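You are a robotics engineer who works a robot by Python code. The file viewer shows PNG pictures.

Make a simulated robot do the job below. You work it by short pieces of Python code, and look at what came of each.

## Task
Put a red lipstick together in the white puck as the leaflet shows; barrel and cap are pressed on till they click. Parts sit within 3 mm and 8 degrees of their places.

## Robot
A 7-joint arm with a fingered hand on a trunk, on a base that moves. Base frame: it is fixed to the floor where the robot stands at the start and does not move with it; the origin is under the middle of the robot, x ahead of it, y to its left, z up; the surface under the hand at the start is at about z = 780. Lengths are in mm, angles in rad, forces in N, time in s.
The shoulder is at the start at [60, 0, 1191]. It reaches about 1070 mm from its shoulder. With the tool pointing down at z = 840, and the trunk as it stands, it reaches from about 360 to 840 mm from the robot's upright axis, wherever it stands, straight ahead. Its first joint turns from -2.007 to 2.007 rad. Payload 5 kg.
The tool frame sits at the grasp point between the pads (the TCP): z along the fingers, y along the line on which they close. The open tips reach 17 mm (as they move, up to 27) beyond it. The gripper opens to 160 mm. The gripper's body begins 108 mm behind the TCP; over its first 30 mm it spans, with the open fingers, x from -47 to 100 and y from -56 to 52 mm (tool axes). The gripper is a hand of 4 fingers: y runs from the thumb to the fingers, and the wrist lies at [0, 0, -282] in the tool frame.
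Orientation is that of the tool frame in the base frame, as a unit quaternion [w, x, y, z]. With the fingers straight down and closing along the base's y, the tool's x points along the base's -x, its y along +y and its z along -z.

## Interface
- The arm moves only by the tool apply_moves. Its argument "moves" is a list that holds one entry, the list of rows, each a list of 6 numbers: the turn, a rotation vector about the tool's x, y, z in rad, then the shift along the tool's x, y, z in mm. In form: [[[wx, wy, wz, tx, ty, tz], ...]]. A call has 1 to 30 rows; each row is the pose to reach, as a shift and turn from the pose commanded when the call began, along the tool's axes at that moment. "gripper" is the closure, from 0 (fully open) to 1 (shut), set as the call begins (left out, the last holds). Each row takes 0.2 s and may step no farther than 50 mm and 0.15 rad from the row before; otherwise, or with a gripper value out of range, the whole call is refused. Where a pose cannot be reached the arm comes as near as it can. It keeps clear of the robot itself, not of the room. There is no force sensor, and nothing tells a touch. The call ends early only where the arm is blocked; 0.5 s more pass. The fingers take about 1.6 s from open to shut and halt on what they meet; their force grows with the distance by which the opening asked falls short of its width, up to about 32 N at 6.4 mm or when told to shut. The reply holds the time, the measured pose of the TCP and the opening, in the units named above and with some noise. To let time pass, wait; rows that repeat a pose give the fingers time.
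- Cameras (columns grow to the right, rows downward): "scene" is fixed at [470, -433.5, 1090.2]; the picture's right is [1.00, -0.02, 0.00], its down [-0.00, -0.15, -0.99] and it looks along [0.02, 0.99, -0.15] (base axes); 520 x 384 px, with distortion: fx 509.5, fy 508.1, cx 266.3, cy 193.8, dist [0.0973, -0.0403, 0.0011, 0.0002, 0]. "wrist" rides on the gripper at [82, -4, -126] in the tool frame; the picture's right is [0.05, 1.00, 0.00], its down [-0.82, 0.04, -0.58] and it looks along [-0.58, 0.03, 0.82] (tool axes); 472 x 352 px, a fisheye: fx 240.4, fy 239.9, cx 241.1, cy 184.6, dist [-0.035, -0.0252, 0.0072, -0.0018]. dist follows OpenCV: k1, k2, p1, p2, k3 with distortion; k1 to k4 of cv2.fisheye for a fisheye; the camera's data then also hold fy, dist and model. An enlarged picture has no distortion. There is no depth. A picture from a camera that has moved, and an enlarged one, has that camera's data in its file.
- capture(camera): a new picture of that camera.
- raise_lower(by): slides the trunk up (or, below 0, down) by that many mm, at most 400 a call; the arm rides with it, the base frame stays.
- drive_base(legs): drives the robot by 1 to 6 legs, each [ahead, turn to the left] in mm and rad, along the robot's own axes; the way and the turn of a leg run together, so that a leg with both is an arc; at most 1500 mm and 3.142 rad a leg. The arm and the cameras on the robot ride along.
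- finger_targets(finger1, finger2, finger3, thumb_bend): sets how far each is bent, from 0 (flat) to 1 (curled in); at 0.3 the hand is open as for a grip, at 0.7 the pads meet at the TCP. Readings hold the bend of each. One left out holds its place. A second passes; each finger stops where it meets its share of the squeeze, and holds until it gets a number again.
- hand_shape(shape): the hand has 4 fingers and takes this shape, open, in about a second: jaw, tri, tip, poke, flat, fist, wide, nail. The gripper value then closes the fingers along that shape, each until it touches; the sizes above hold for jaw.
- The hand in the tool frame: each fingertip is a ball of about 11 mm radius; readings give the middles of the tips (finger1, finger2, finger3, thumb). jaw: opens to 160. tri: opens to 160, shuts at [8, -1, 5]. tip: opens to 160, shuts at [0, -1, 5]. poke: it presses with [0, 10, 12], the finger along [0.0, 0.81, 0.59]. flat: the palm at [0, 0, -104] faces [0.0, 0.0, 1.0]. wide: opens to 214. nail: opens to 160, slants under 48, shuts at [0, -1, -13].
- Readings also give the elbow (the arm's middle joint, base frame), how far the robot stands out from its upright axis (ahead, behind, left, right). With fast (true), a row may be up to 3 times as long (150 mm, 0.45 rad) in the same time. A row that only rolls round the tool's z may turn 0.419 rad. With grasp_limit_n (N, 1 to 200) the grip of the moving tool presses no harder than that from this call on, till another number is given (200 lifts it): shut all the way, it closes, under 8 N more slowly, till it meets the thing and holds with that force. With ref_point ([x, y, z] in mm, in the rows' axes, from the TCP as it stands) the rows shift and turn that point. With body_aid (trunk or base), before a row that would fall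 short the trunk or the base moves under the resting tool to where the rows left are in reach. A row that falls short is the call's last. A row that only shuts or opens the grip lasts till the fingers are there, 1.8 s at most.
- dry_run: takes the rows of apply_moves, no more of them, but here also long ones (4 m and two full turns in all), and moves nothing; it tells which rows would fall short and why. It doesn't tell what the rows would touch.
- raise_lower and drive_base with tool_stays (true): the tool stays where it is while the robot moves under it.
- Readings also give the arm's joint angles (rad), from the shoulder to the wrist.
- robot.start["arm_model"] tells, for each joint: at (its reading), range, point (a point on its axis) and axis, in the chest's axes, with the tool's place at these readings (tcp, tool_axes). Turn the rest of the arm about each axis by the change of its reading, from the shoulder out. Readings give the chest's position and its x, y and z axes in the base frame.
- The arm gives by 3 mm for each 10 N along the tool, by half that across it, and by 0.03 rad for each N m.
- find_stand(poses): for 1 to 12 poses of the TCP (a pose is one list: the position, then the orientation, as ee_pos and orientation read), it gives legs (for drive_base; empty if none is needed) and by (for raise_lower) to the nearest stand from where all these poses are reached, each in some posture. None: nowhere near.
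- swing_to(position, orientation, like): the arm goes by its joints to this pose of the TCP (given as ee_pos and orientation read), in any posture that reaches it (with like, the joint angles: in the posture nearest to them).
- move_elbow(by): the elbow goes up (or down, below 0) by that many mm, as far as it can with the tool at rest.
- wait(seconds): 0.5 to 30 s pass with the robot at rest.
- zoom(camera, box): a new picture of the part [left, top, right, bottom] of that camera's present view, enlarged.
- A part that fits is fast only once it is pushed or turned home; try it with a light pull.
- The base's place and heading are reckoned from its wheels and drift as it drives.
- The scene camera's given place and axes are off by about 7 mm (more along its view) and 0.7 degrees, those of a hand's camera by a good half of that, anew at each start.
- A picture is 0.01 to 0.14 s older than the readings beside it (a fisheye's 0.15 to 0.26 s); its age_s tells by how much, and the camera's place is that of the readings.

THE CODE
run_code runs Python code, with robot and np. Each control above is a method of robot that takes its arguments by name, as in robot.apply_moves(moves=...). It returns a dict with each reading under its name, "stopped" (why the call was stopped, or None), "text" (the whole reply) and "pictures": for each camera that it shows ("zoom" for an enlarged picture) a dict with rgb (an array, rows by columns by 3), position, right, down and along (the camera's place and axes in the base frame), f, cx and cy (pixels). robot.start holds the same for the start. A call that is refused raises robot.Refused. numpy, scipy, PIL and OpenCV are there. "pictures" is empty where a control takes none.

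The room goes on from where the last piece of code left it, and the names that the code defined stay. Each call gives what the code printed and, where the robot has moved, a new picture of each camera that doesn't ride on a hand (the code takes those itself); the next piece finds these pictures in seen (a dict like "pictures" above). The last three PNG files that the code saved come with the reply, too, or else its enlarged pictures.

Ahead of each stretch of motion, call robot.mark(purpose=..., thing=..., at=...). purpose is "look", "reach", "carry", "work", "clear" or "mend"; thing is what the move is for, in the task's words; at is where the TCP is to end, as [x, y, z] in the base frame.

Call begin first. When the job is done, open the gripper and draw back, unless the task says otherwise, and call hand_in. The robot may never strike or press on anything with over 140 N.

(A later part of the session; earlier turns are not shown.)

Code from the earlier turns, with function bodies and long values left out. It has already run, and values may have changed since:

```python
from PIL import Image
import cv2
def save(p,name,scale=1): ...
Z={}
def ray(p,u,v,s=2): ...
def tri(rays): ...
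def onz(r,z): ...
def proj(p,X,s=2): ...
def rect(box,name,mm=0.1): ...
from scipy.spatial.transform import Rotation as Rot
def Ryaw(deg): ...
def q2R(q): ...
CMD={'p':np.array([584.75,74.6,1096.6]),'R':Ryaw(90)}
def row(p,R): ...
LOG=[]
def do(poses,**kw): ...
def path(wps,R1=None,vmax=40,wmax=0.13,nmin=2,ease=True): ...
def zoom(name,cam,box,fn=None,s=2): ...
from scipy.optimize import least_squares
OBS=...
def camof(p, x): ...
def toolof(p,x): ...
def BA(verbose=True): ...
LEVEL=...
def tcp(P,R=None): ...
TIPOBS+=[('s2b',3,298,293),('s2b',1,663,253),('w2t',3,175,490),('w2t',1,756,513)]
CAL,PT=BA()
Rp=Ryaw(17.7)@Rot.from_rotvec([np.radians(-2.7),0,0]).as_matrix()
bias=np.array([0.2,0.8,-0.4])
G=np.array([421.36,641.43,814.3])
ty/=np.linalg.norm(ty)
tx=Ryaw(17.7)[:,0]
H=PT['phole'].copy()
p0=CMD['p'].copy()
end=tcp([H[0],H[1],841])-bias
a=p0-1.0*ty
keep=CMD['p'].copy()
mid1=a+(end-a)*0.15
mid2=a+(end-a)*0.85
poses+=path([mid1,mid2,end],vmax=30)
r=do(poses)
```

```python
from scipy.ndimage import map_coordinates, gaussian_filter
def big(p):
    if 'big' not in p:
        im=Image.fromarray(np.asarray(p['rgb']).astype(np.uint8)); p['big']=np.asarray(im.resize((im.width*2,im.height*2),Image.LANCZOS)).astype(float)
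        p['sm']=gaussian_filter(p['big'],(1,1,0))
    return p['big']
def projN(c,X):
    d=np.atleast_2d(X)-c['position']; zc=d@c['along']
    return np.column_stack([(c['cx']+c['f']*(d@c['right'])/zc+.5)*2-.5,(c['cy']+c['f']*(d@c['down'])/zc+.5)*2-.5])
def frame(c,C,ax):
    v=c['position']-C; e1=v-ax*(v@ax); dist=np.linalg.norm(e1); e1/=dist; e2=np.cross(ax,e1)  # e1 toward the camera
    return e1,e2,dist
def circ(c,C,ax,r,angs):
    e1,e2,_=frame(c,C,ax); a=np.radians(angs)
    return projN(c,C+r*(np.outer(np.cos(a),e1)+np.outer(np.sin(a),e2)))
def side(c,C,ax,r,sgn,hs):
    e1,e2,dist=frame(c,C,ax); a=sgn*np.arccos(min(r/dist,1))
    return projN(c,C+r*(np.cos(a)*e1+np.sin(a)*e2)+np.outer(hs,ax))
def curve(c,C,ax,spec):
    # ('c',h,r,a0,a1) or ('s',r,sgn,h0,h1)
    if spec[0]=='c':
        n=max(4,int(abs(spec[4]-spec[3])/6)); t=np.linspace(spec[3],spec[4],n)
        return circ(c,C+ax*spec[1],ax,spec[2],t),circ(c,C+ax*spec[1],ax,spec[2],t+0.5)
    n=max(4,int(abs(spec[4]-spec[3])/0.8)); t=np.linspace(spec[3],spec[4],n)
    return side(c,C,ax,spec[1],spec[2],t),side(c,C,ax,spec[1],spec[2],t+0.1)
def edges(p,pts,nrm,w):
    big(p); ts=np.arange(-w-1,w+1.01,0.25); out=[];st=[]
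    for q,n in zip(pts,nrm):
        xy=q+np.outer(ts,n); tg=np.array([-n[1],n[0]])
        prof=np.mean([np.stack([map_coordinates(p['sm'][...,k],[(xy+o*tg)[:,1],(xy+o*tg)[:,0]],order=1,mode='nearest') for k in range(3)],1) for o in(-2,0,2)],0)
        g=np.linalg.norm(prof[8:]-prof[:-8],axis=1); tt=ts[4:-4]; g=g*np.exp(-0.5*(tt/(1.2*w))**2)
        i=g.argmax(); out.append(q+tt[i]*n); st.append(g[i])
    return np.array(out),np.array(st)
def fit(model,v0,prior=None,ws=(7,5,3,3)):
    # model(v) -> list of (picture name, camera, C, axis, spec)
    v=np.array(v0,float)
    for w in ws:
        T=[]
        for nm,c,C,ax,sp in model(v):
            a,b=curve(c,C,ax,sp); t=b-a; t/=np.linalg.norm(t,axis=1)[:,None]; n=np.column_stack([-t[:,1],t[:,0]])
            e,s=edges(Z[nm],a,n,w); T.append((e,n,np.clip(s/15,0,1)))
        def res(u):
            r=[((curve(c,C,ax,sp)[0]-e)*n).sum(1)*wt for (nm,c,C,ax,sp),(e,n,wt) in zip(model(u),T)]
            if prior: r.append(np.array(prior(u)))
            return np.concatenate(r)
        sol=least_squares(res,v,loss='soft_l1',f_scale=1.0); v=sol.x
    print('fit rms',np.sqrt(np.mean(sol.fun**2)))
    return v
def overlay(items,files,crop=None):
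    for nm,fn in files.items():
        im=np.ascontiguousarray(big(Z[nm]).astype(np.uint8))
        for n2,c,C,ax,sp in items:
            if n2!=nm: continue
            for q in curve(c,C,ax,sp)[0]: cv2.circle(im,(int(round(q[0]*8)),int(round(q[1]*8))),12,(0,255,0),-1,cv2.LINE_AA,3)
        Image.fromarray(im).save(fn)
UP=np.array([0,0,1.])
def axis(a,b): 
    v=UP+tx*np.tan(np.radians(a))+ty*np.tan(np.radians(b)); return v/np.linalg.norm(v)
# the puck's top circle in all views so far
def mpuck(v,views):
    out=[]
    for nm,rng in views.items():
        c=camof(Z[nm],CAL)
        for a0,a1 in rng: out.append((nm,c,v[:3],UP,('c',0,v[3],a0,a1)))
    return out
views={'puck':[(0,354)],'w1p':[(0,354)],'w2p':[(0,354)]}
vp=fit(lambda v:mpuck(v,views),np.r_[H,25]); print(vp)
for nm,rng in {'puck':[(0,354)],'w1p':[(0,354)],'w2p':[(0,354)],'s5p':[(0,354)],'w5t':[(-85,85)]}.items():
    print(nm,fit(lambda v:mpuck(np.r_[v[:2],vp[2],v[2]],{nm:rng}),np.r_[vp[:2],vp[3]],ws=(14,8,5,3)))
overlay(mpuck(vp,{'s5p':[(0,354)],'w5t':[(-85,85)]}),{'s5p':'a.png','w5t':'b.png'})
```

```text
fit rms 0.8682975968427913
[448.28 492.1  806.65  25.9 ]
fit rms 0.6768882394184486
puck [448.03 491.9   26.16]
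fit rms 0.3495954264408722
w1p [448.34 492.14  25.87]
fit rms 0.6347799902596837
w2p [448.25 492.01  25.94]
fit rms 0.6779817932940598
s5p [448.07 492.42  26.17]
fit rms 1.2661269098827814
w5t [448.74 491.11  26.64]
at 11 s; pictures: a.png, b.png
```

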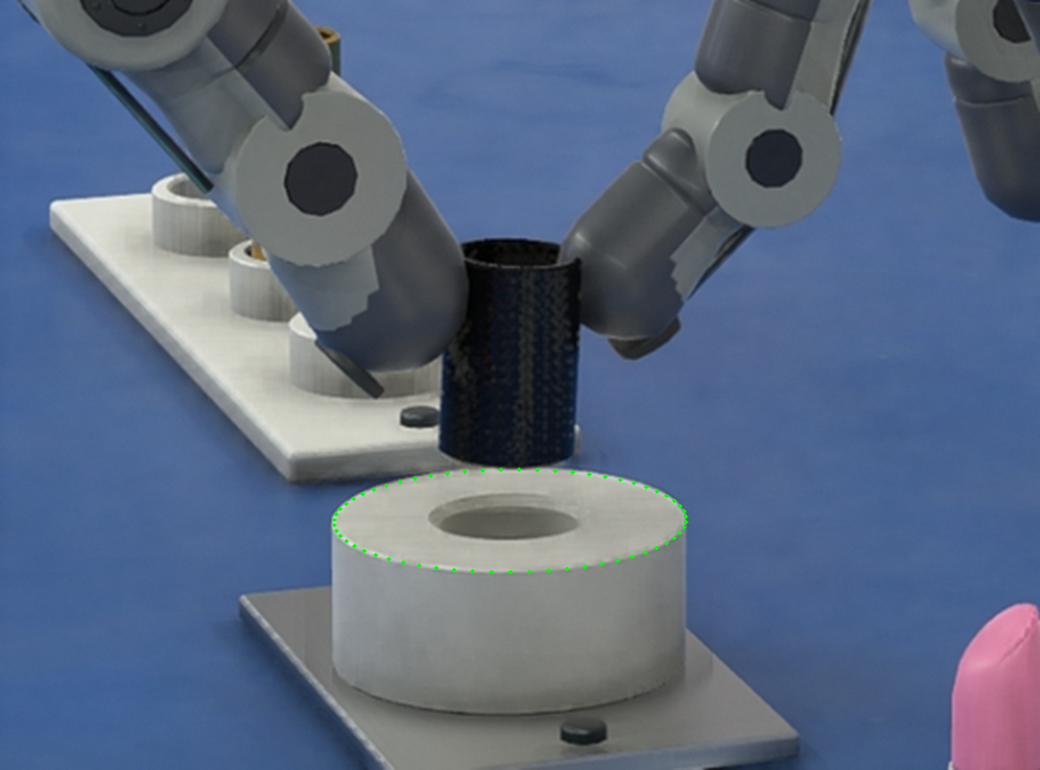

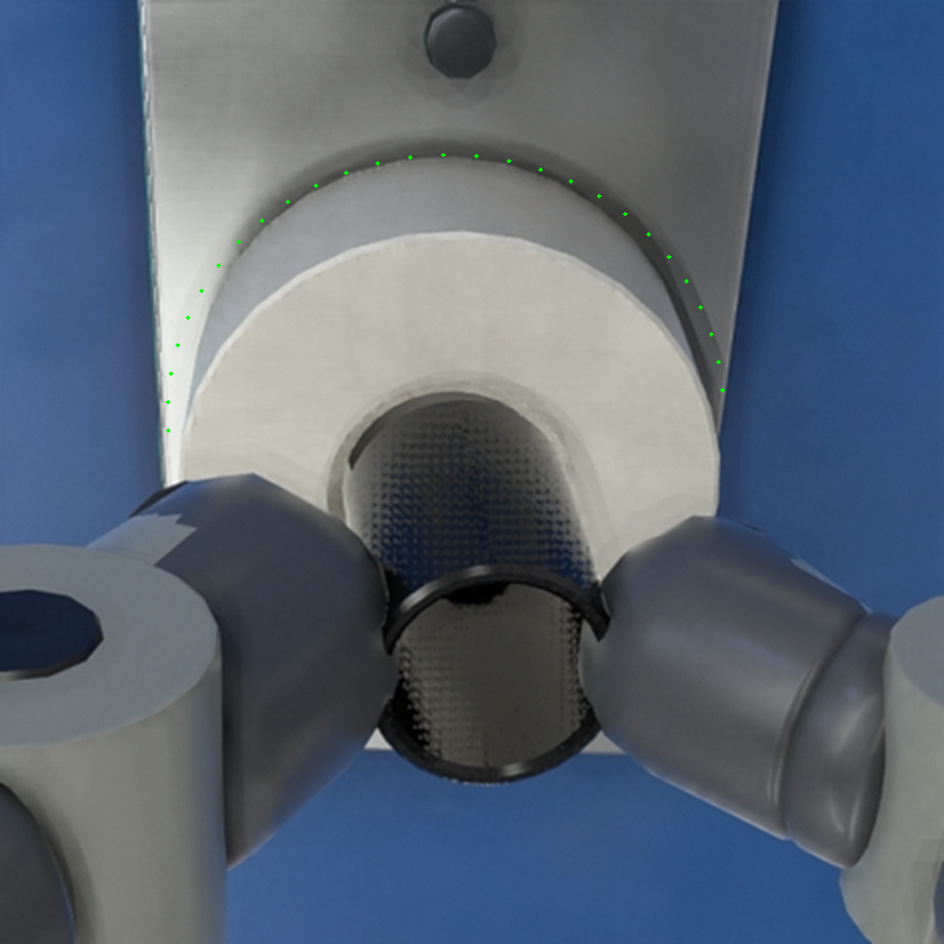

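```python
old=Z['w5t']; print(old['age_s'],old['position'])
p=zoom('w5t','wrist',[185,95,295,205]); print(p['age_s'],p['position'])
p=zoom('s5p','scene',[203,222,283,282])
overlay(mpuck(vp,{'s5p':[(0,354)],'w5t':[(-85,85)]}),{'s5p':'a.png','w5t':'b.png'})
```

```text
0.216 [414.6 567.7 973. ]
0.216 [414.6 567.7 973. ]
at 11 s; pictures: a.png, b.png
```

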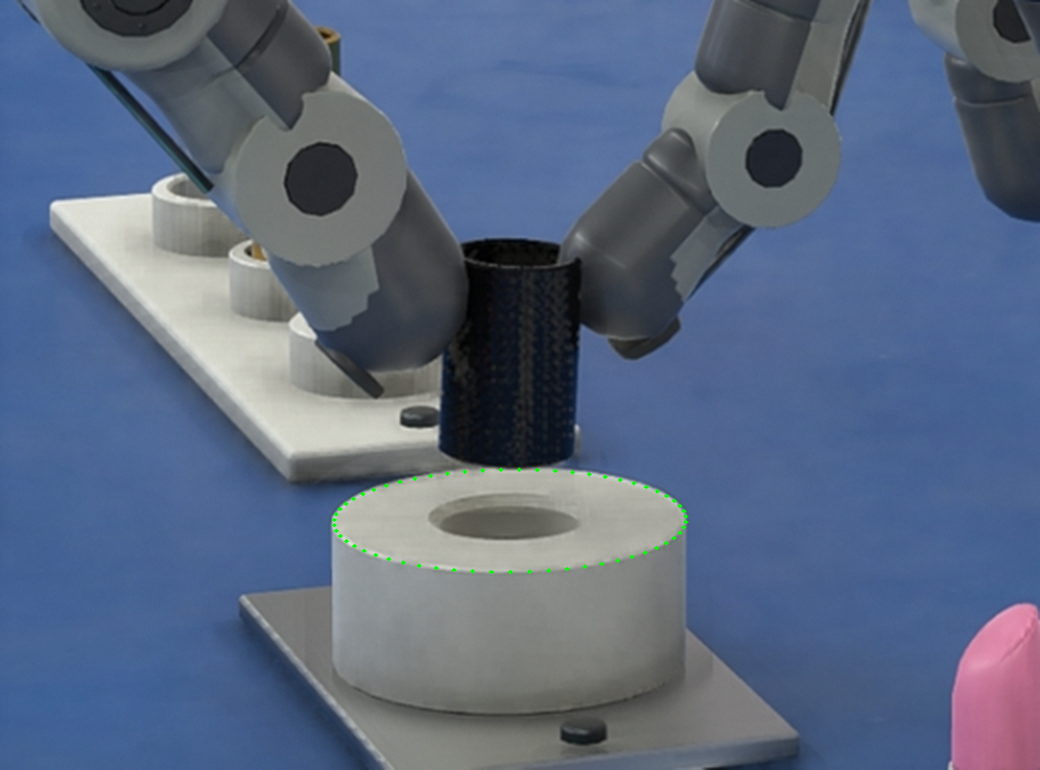

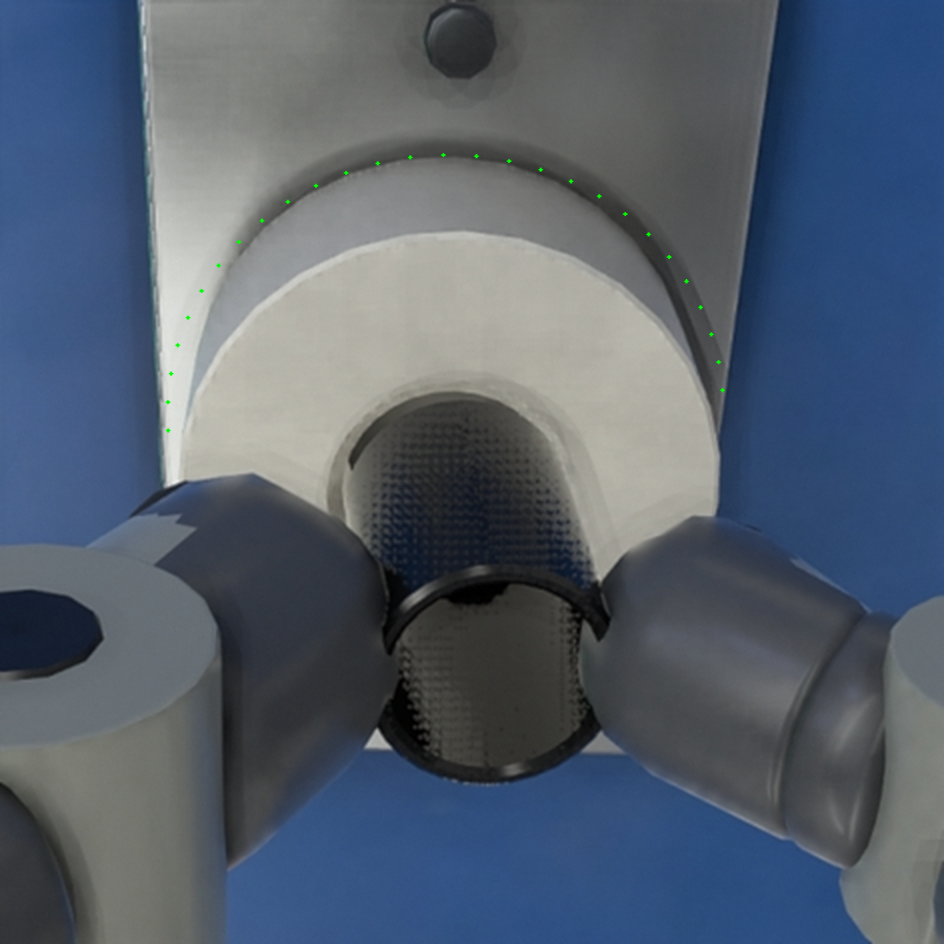

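```python
def settle(t=0.5):
    r=robot.wait(seconds=t); LOG.append(r)
    print('t',r['time_s'],'ee',r['ee_pos'],'err',np.array(r['ee_pos'])-CMD['p'],'w',r['gripper_width'],r['bend'],r['fingertips']); return r
settle()
p=zoom('w5t','wrist',[185,95,295,205]); print(p['age_s'],p['position'])
p=zoom('s5p','scene',[203,222,283,282])
overlay(mpuck(vp,{'s5p':[(0,354)],'w5t':[(-85,85)]}),{'s5p':'a.png','w5t':'b.png'})
```

```text
t 11.8 ee [446.8, 492.0, 846.6] err [-0.14  0.46  0.03] w 16.5 [0.27, 0.66, 0.27, 0.66] [[29.9, 93.3, 5.1], [0.2, 18.4, 5.6], [-30.1, 94.5, 5.1], [0.2, -18.3, 4.1]]
0.228 [414.  567.6 970.6]
at 12 s; pictures: scene, a.png, b.png
```

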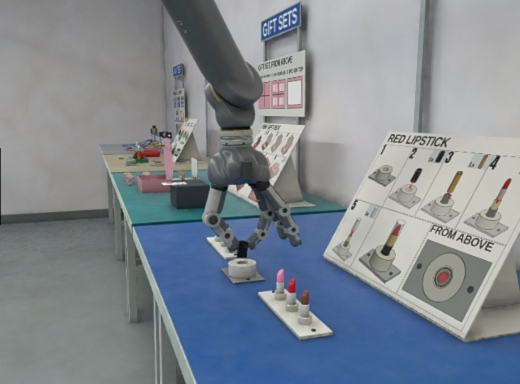

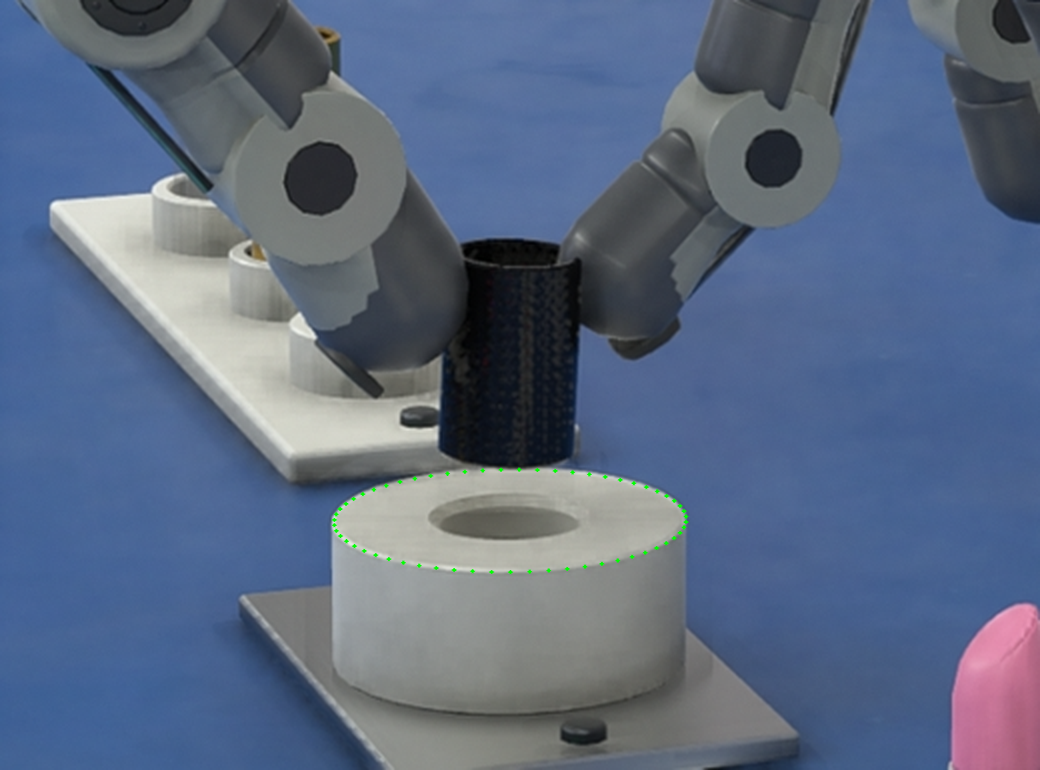

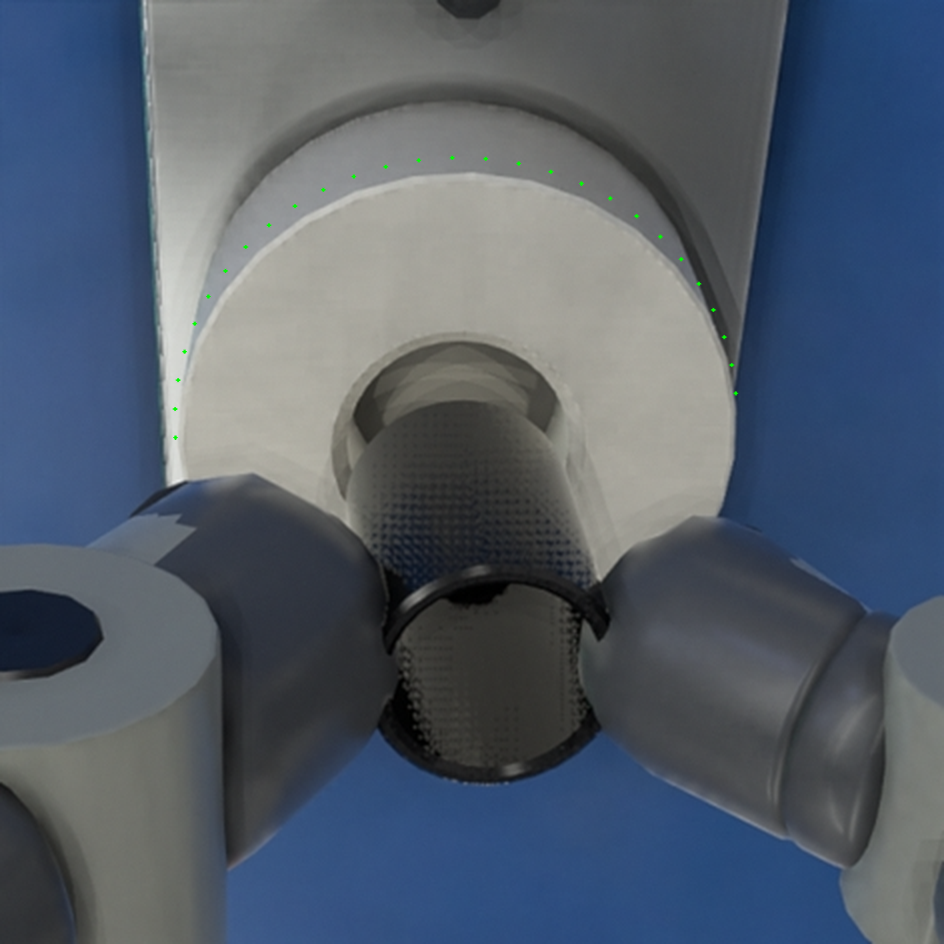

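```python
np.set_printoptions(precision=3,suppress=True)
for k in ['wb','w1p','w2b','w3t','w4t','w5t']:
    p=Z[k]; C=np.column_stack([p['right'],p['down'],p['along']]); cp,cR=p['cmd']
    print(k,p['stop'],p['Rm'].T@(p['position']-p['ee']),np.degrees(Rot.from_matrix(p['Rm'].T@C).as_rotvec()),'| cmd',cR.T@(p['position']-cp),np.degrees(Rot.from_matrix(cR.T@C).as_rotvec()))
np.set_printoptions(precision=2,suppress=True)
p=zoom('w6a','wrist',[180,60,300,200],'a.png')
p=zoom('w6b','wrist',[194,210,298,330],'b.png')
p=zoom('s6t','scene',[203,222,283,282])
w=robot.capture(camera='wrist'); save(w['pictures']['wrist'],'c.png',2)
```

```text
wb 0 [  81.246   -3.362 -126.138] [-28.288 -26.713  83.888] | cmd [  81.05   -3.3  -126.2 ] [-28.183 -26.657  84.019]
w1p 1 [  81.842   -4.121 -125.98 ] [-28.044 -26.67   84.211] | cmd [  82.519   -2.524 -125.4  ] [-28.022 -26.867  83.998]
w2b 2 [  82.029   -5.231 -124.552] [-28.076 -26.639  83.969] | cmd [  82.91    -4.537 -124.807] [-27.897 -26.829  84.109]
w3t 3 [  82.811   -4.302 -124.563] [-28.216 -26.638  83.946] | cmd [  82.216   -3.75  -125.065] [-27.959 -26.639  84.071]
w4t 4 [  82.841   -4.397 -124.567] [-28.211 -26.625  83.936] | cmd [  82.247   -3.836 -125.269] [-27.954 -26.626  84.061]
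w5t 6 [  81.672   -2.857 -124.454] [-28.223 -26.745  84.121] | cmd [  82.471   -2.404 -124.285] [-28.185 -27.002  84.076]
at 12 s; pictures: a.png, b.png, c.png
```

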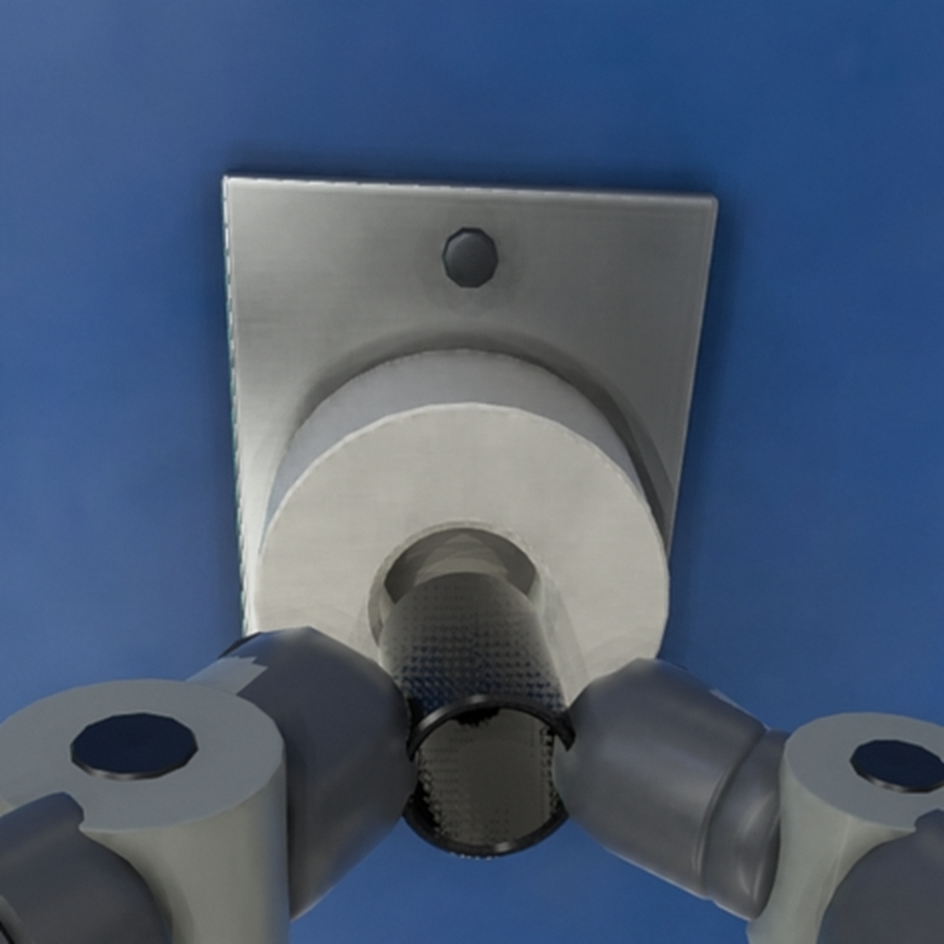

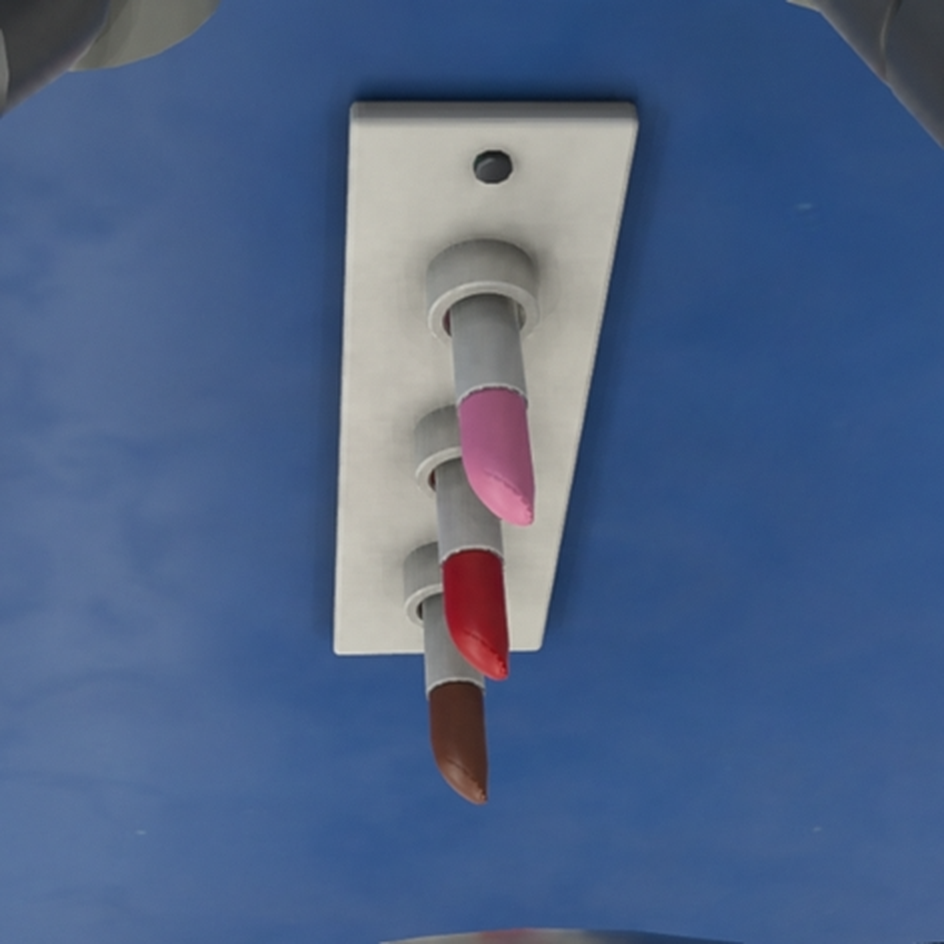

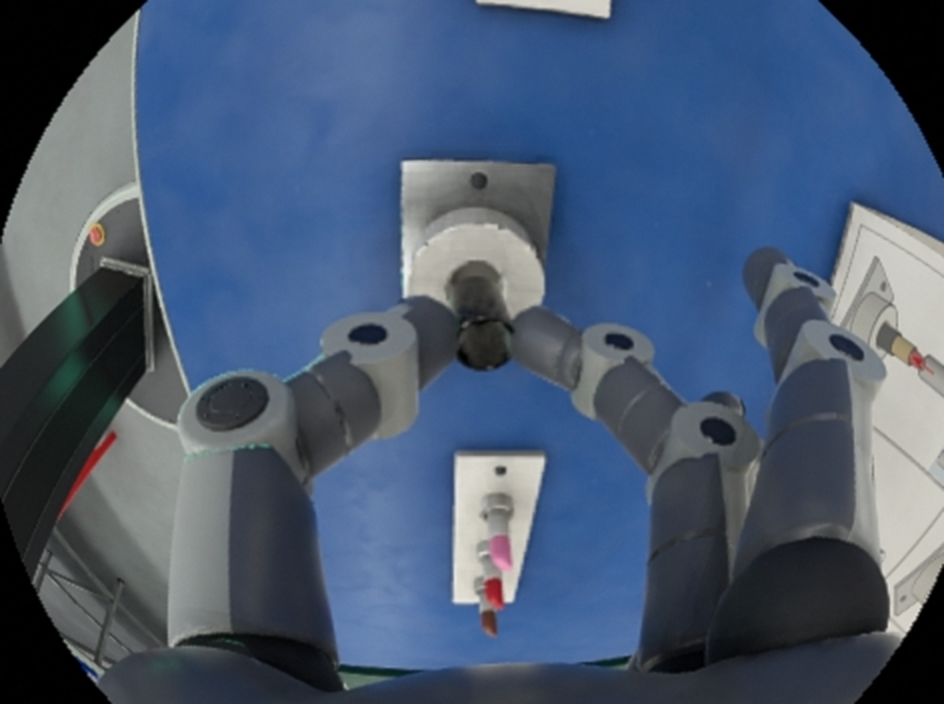

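```python
MP=np.array([82,-4,-125.3]); MR=Rot.from_rotvec(np.radians([-28.15,-26.68,84.0])).as_matrix()
def toolof(p,x):
    d=x['stop'].get(p['stop'],np.zeros(6)); cp,cR=p['cmd']
    R=Rot.from_rotvec(0.5*Rot.from_matrix(p['Rm']@cR.T).as_rotvec()).as_matrix()@cR
    return 0.5*(cp+p['ee'])+d[3:],Rot.from_rotvec(d[:3]).as_matrix()@R
def camof(p,x):
    if p['cam']=='scene':
        C=np.column_stack([p['right'],p['down'],p['along']]); U,_,Vt=np.linalg.svd(C); C=U@Vt
        C=Rot.from_rotvec(x['s'][:3]).as_matrix()@C; o=np.array(p['position'],float)+x['s'][3:]
    else:
        ee,R=toolof(p,x); C=R@Rot.from_rotvec(x['w'][:3]).as_matrix()@MR; o=ee+R@(MP+x['w'][3:])
    return dict(position=o,right=C[:,0],down=C[:,1],along=C[:,2],f=p['f'],cx=p['cx'],cy=p['cy'])
STALE={1,2}
def BA(verbose=True):
    names=list(OBS); stops=sorted({Z[a]['stop'] for v in OBS.values() for a,_,_ in v if Z[a]['cam']=='wrist'}|{Z[t[0]]['stop'] for t in TIPOBS})
    X0=np.array([PT[k] if k in PT else tri([ray(Z[a],u,w) for a,u,w in OBS[k]])[0] for k in names])
    def un(v):
        x={'s':v[:6],'w':v[6:12],'stop':{s:v[12+6*i:18+6*i] for i,s in enumerate(stops)}}
        return x,dict(zip(names,v[12+6*len(stops):].reshape(-1,3)))
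    def res(v,show=False):
        x,P=un(v); r=[]; cams={}
        def cam(a):
            if a not in cams: cams[a]=camof(Z[a],x)
            return cams[a]
        for k in names:
            for a,u,w in OBS[k]:
                e=(proj(cam(a),P[k])-[u,w]); r+=list(e/1.5)
                if show and np.abs(e).max()>2.5: print(k,a,e)
        for a,i,u,w in TIPOBS:
            xx=x if not(Z[a]['cam']=='scene' and Z[a]['stop'] in STALE) else {'stop':{}}
            ee,Rm=toolof(Z[a],xx); X=ee+Rm@Z[a]['tips'][i]; c=cam(a)
            e=(proj(c,X)-[u,w])/2/c['f']*((X-c['position'])@c['along']); r+=list(e/[1.2,0.8])
            if show: print('tip',a,i,e)
        r+=list(x['s'][:3]/0.008)+list(x['s'][3:]/5)+list(x['w'][:3]/0.005)+list(x['w'][3:]/3)
        for s in stops: r+=list(x['stop'][s][:3]/(0.015 if s in STALE else 0.002))+list(x['stop'][s][3:]/(6 if s in STALE else 0.4))
        for grp in LEVEL:
            zs=np.array([P[k][2] for k in grp if k in P]); r+=list((zs-zs.mean())/0.25)
        return np.array(r)
    v0=np.r_[np.zeros(12+6*len(stops)),X0.ravel()]
    sc=np.r_[np.tile([.005]*3+[1]*3,2+len(stops)),np.ones(X0.size)]
    sol=least_squares(res,v0,x_scale=sc,loss='soft_l1',f_scale=2)
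    x,P=un(sol.x); cov=np.linalg.inv(sol.jac.T@sol.jac); sd=np.sqrt(np.diag(cov)); xs,Ps=un(sd)
    if verbose:
        res(sol.x,True); print('cost',sol.cost)
        for k in 'sw': print(k,np.degrees(x[k][:3]),x[k][3:],'+-',np.degrees(xs[k][:3]),xs[k][3:])
        for s in stops: print(s,np.degrees(x['stop'][s][:3]),x['stop'][s][3:])
        for k in names: print(k,P[k],Ps[k])
    return x,P
OBS['pscrew2'].append(('w6a',470,259))
OBS['pcorner_fl'].append(('w6a',224,179))
OBS['pcorner_fr'].append(('w6a',717,201))
OBS['bscrew2'].append(('w6b',492,168))
OBS['bcorner_nl'].append(('w6b',335,655))
OBS['bcorner_nr'].append(('w6b',541,650))
OBS['bcorner_fl'].append(('w6b',351,119))
OBS['basetop'].append(('w3t',463,531))
OBS['rcorner_nl'].append(('w3t',208,684))
OBS['rcorner_nr'].append(('w3t',658,690))
TIPOBS+=[('s3b',3,331,365),('s3b',1,622,335)]
CAL,PT=BA()
```

```text
bcorner_fl w2p [-0.07  4.28]
rcorner_nr rack [2.61 1.26]
tip s1t 3 [-0.78  0.1 ]
tip s1t 1 [2.26 1.29]
tip s2b 3 [-1.95 -0.99]
tip s2b 1 [1.35 0.06]
tip w2t 3 [-0.67  0.28]
tip w2t 1 [-0.56 -0.71]
tip s3b 3 [-2.24 -0.83]
tip s3b 1 [1.68 0.37]
cost 38.27317444049501
s [-0.31  0.04 -0.3 ] [-2.91 -4.45 -2.37] +- [0.08 0.18 0.12] [2.17 2.24 1.74]
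w [-0.12  0.21  0.03] [-4.42 -0.16  1.17] +- [0.13 0.12 0.13] [0.72 0.7  0.71]
0 [0.09 0.03 0.04] [0.02 0.14 0.13]
1 [-0.29  0.35  0.21] [-0.19 -1.32  1.42]
2 [-0.2   0.34  0.02] [-0.44 -0.58 -0.45]
3 [ 0.03  0.05 -0.01] [-0.04  0.05 -0.24]
6 [-0.02 -0.01 -0.04] [ 0.11 -0.18  0.03]
bscrew1 [550.45 230.91 789.23] [0.77 0.86 0.54]
bscrew2 [501.95 383.17 789.09] [0.57 0.66 0.48]
bcorner_nl [529.76 213.55 786.69] [0.78 0.78 0.52]
bcorner_nr [576.69 229.29 786.91] [0.76 0.76 0.52]
bcorner_fl [475.68 385.23 786.66] [0.59 0.67 0.49]
pscrew [458.09 455.81 787.28] [0.55 0.66 0.48]
pcorner_nl [432.4  439.75 784.94] [0.58 0.69 0.49]
pcorner_nr [488.72 457.71 784.93] [0.54 0.65 0.48]
pcorner_fl [405.47 524.73 785.06] [0.58 0.69 0.48]
phole [446.78 491.49 807.69] [0.54 0.67 0.48]
rscrew [429.84 611.79 789.11] [0.59 0.73 0.48]
rcorner_nr [456.41 610.36 787.11] [0.57 0.69 0.49]
basetop [420.76 640.99 819.33] [0.59 0.71 0.45]
rcorner_nl [409.26 594.96 786.79] [0.59 0.72 0.48]
bartop [405.9  688.54 836.06] [0.65 0.8  0.46]
capring [390.34 736.61 796.86] [0.72 1.06 0.59]
pscrew2 [435.78 526.55 787.21] [0.55 0.67 0.53]
pcorner_fr [461.86 542.8  784.86] [0.54 0.65 0.52]
at 12 s; pictures: none, as the robot has not moved
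```

```python
vp=fit(lambda v:mpuck(v,{'puck':[(0,354)],'w1p':[(0,354)],'w2p':[(0,354)],'w5t':[(-85,85)],'s5p':[(0,354)]}),np.r_[PT['phole'],26]); print(vp)
PC=vp[:3].copy(); PR=vp[3]
def shifted(c,d): 
    q=dict(c); q['position']=c['position']+d[0]*c['right']+d[1]*c['down']; return q
def localcam(nm,rng,ws=(14,8,5,3)):
    c=camof(Z[nm],CAL)
    d=fit(lambda v:[(nm,shifted(c,v),PC,UP,('c',0,PR+v[2],a,b)) for a,b in rng],[0,0,0],prior=lambda v:[v[2]/0.1],ws=ws); print(nm,'shift',d)
    return shifted(c,d)
cs=localcam('s5p',[(0,354)]); cw=localcam('w5t',[(-88,88)])
def mbase(v):
    C=PC+v[0]*tx+v[1]*ty+v[2]*UP; ax=axis(v[3],v[4]); r=v[5]; L=v[6]
    return [('s5p',cs,C,ax,s) for s in [('c',0.2,r-0.2,-60,60),('s',r,1,2,14),('s',r,-1,2,10),('c',L-0.1,r-0.2,140,220)]]+\
           [('w5t',cw,C,ax,s) for s in [('c',0.3,r,-60,60),('s',r,1,2,14),('s',r,-1,1,6),('c',L-0.2,r,125,235)]]
vb=fit(mbase,[0,0,10,0,2,10,30],ws=(12,8,5,3,3)); print(vb)
overlay(mbase(vb),{'s5p':'a.png','w5t':'b.png'})
```

```text
fit rms 0.777658650182492
[446.97 491.32 807.36  25.97]
fit rms 0.5740951524119808
s5p shift [0.08 0.05 0.09]
fit rms 0.7681649006949195
w5t shift [-0.    0.11 -0.04]
fit rms 0.6475058064777802
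[-0.12 -0.53 10.15  0.48  3.62  9.84 29.85]
at 12 s; pictures: a.png, b.png
```

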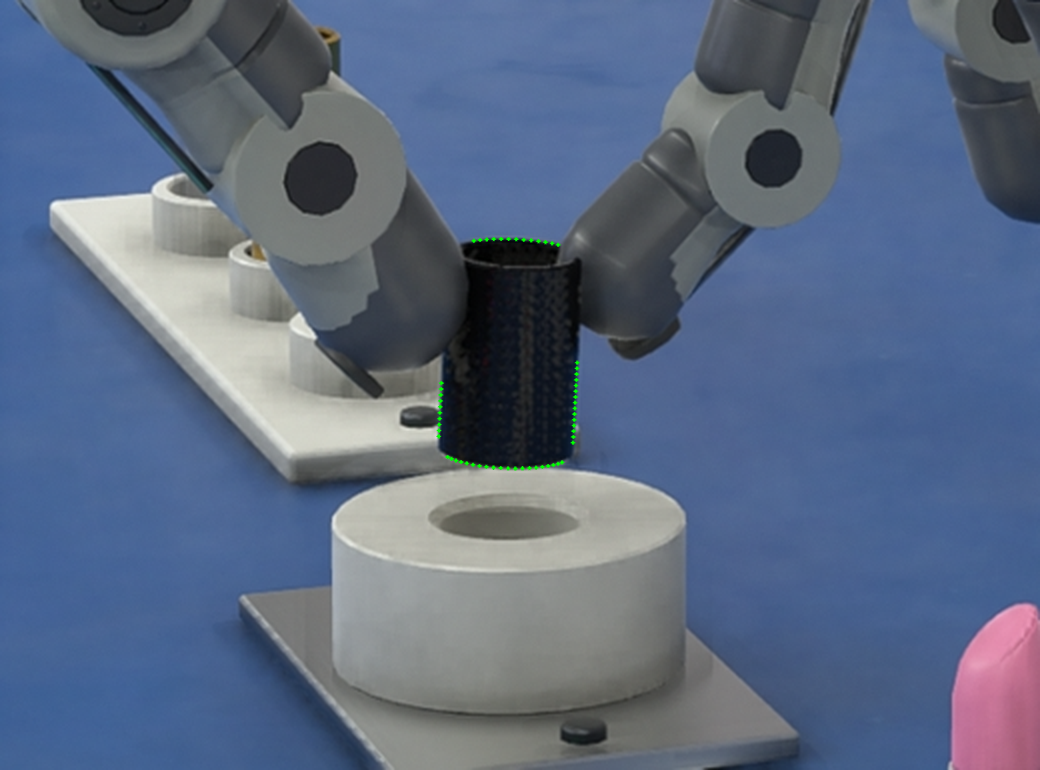

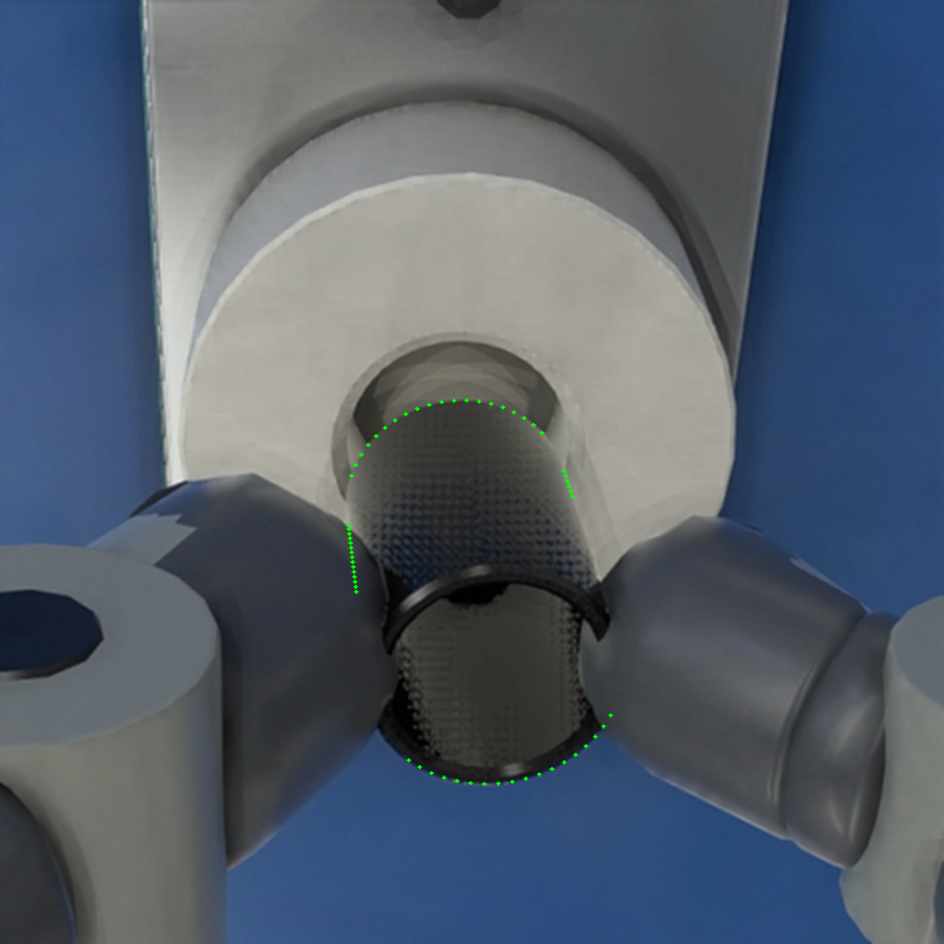

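```python
def onplane(c,u,v,P,n):
    o,d=ray(c,u,v); return o+d*((P-o)@n)/(d@n)
def loc(X): d=X-PC; return np.array([d@tx,d@ty,d[2]])
for off in (0,-4):
    print('thumb nail',loc(onplane(cs,378,397,PC+off*tx,tx)),'finger nail',loc(onplane(cs,633,360,PC+off*tx,tx)))
print('thumb ball low',loc(onplane(cs,395,371,PC,tx)))
```

```text
thumb nail [  0.   -19.6   20.23] finger nail [-0.   19.29 22.21]
thumb nail [ -4.  -20.7  21.4] finger nail [-4.   18.02 23.37]
thumb ball low [ -0.   -17.    23.89]
at 12 s; pictures: none, as the robot has not moved
```

```python
def corrected(C,ax,Cnew,axnew=UP,frac=1.0):
    # tool pose that takes the held part's point C and axis ax to Cnew, axnew
    rv=np.cross(ax,axnew); s=np.linalg.norm(rv); rv=rv/max(s,1e-9)*np.arcsin(min(s,1))*frac
    D=Rot.from_rotvec(rv).as_matrix()
    return np.array(Cnew)+D@(CMD['p']-C), D@CMD['R']
C=PC+vb[0]*tx+vb[1]*ty+vb[2]*UP; ax=axis(vb[3],vb[4])
poses=[corrected(C,ax,PC+UP*h,frac=f) for h,f in [(7.5,0.45),(4,0.88),(1,0.88),(-2,0.88),(-5,0.88),(-7.5,0.88)]]
robot.mark(purpose='carry',thing='black base',at=list(map(float,poses[-1][0])))
r=do(poses)
p=zoom('s7','scene',[203,228,283,288],'b.png')
p=zoom('w7','wrist',[185,105,295,215],'a.png')
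```

```text
t 13.5 stopped None ee [445.9, 491.9, 827.7] err [-0.03  0.78 -1.21] roterr [ 0.06  0.01 -0.  ] w 16.5
at 13 s; pictures: scene, b.png, a.png
```

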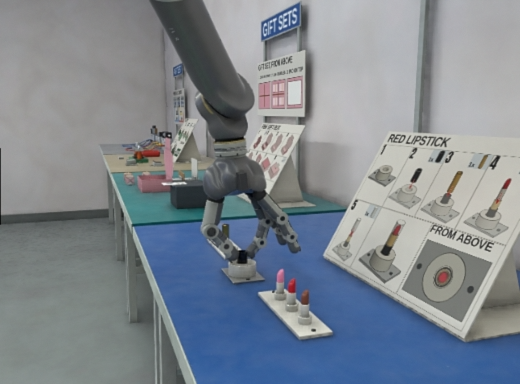

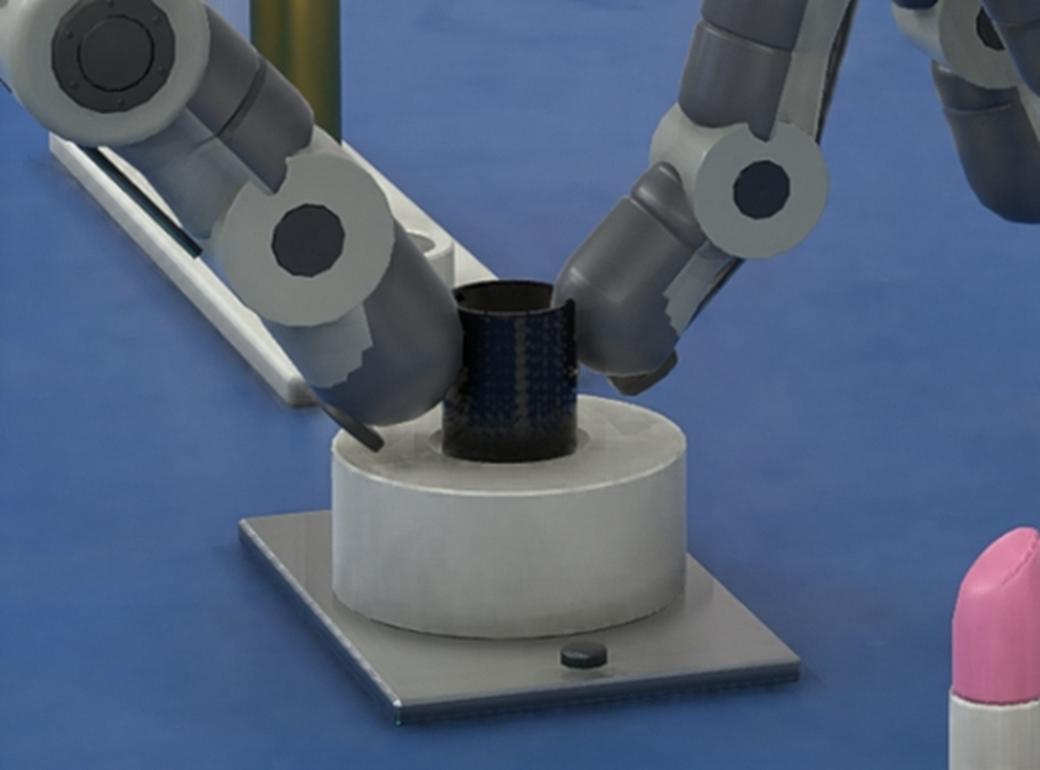

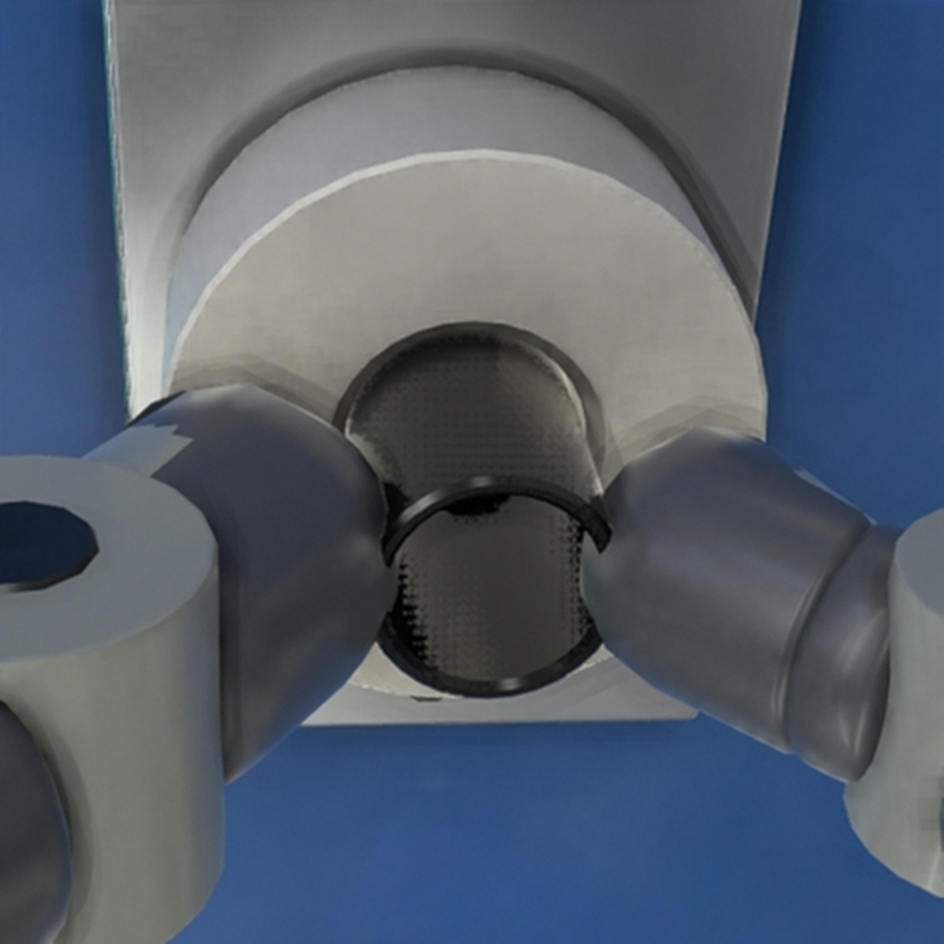

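```python
robot.mark(purpose='clear',thing='black base',at=list(map(float,CMD['p'])))
r=do([(CMD['p'],CMD['R'])],gripper=0.8)
print(r['fingertips'])
p=zoom('s8','scene',[203,228,283,288],'b.png')
p=zoom('w8','wrist',[185,105,295,215],'a.png')
```

```text
t 15.0 stopped None ee [445.8, 491.8, 828.0] err [-0.13  0.68 -0.91] roterr [ 0.06  0.01 -0.  ] w 32.5
[[29.7, 119.7, -11.6], [0.4, 26.4, 6.7], [-29.7, 120.3, -11.4], [1.0, -27.9, 4.0]]
at 15 s; pictures: scene, b.png, a.png
```

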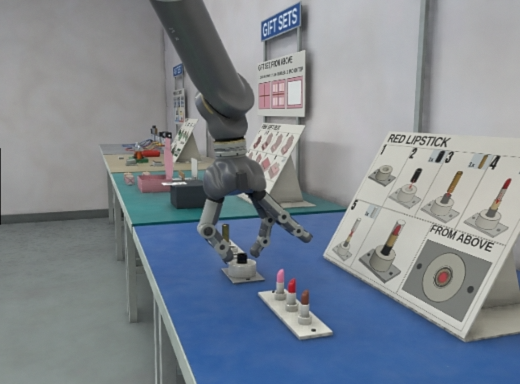

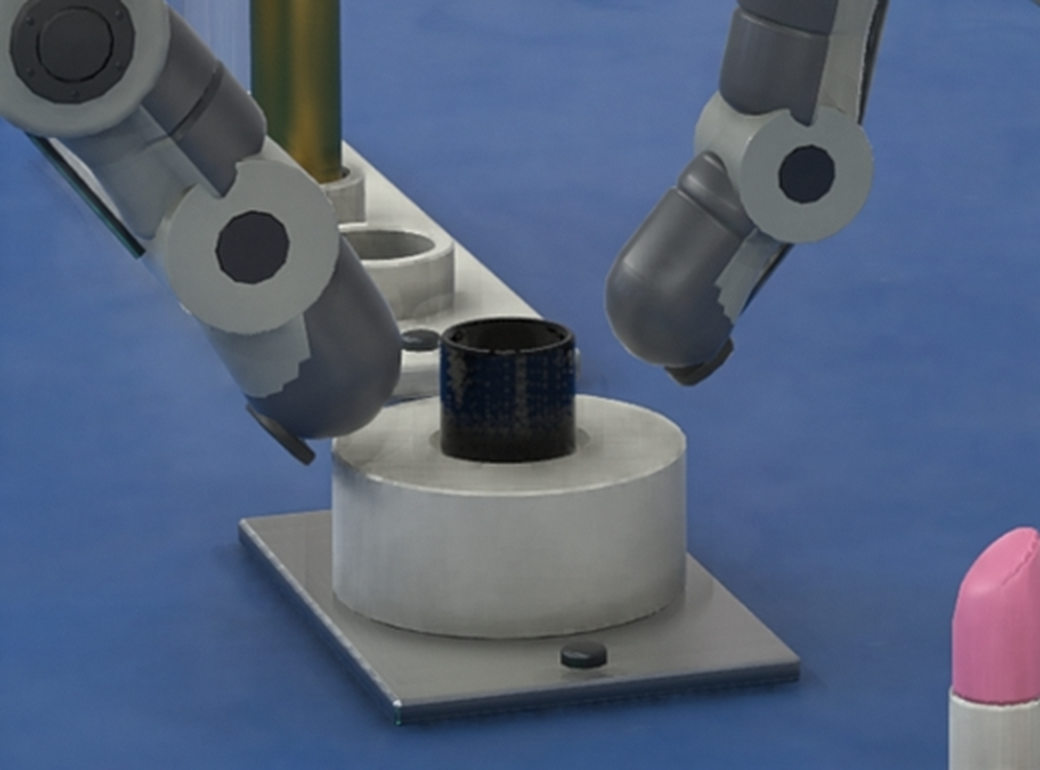

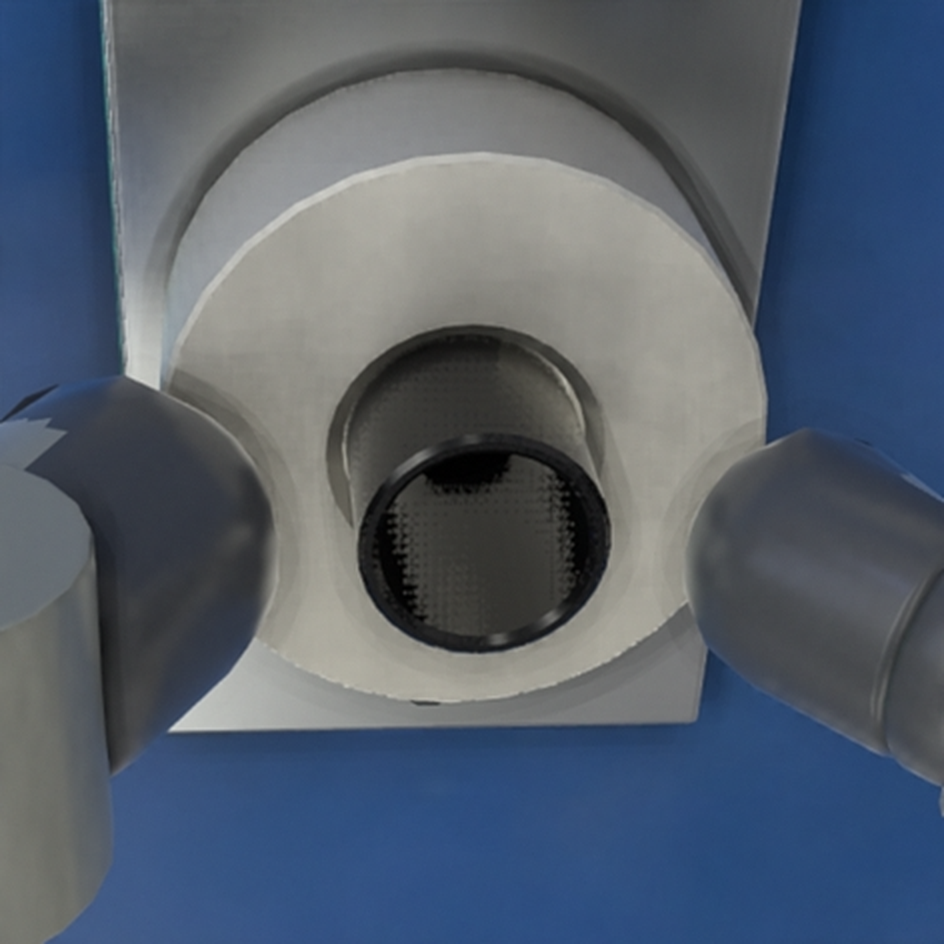

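```python
cs=localcam('s8',[(-90,100)]); cw=localcam('w8',[(-80,80),(160,200)])
def mtop(v,a,ca,b,cb,ra,rb):
    C=PC+v[0]*tx+v[1]*ty+v[2]*UP
    return [(a,ca,C,UP,('c',-0.2,v[3],x,y)) for x,y in ra]+[(b,cb,C,UP,('c',-0.2,v[3],x,y)) for x,y in rb]
vt=fit(lambda v:mtop(v,'s8',cs,'w8',cw,[(95,265)],[(70,290)]),[0,0,16,9.85]); print('base top',vt)
ee,Rm=toolof(Z['w5t'],CAL); print('base axis in tool',Rm.T@(C+ax*24.5-ee))
PIN=np.array([-0.2,0.6,5.2]); bias=np.array([0,0.3,0])
G=PT['bartop']+[0,0,-7.5]
end=tcp(G)-bias
robot.mark(purpose='reach',thing='gold barrel',at=list(map(float,end)))
a=CMD['p'].copy()
m1=a+(end-a)*0.06; m1[2]=a[2]+17
m2=a+(end-a)*0.5; m2[2]=end[2]+28
m3=a+(end-a)*0.94; m3[2]=end[2]+20
poses=path([m1,m2,m3,end+[0,0,2.5]],Rp,vmax=32)+[(end,Rp)]
print(np.array([q[0] for q in poses]))
r=do(poses,gripper=0.8); settle()
p=zoom('w9','wrist',[185,105,295,215],'a.png')
p=zoom('s9','scene',[190,205,270,265],'b.png')
p=zoom('w9c','wrist',[185,10,295,130],'c.png')
```

```text
fit rms 0.9252869495440759
s8 shift [-0.1  -0.16 -0.06]
fit rms 0.5871068031998826
w8 shift [-0.06  0.7  -0.09]
fit rms 0.4927315722011469
base top [ 0.18 -0.13 16.31  9.9 ]
base axis in tool [-0.17  0.72  4.7 ]
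[[444.68 497.16 839.93]
 [441.49 512.5  849.9 ]
 [436.81 535.05 856.05]
 [431.38 561.23 860.12]
 [425.57 589.23 861.72]
 [419.75 617.28 861.08]
 [414.26 643.71 859.21]
 [409.46 666.84 855.97]
 [406.21 682.52 847.46]
 [405.03 688.17 836.22]
 [405.03 688.17 833.72]]
t 17.7 stopped None ee [404.0, 689.0, 834.5] err [-1.03  0.83  0.78] roterr [-0.01 -0.01  0.12] w 32.3
t 18.2 ee [405.1, 688.1, 834.0] err [ 0.07 -0.07  0.28] w 32.3 [0.02, 0.62, 0.02, 0.62] [[30.5, 122.3, -13.5], [0.4, 26.4, 6.7], [-29.8, 122.0, -13.4], [0.2, -29.3, 4.0]]
at 18 s; pictures: scene, a.png, b.png, c.png
```

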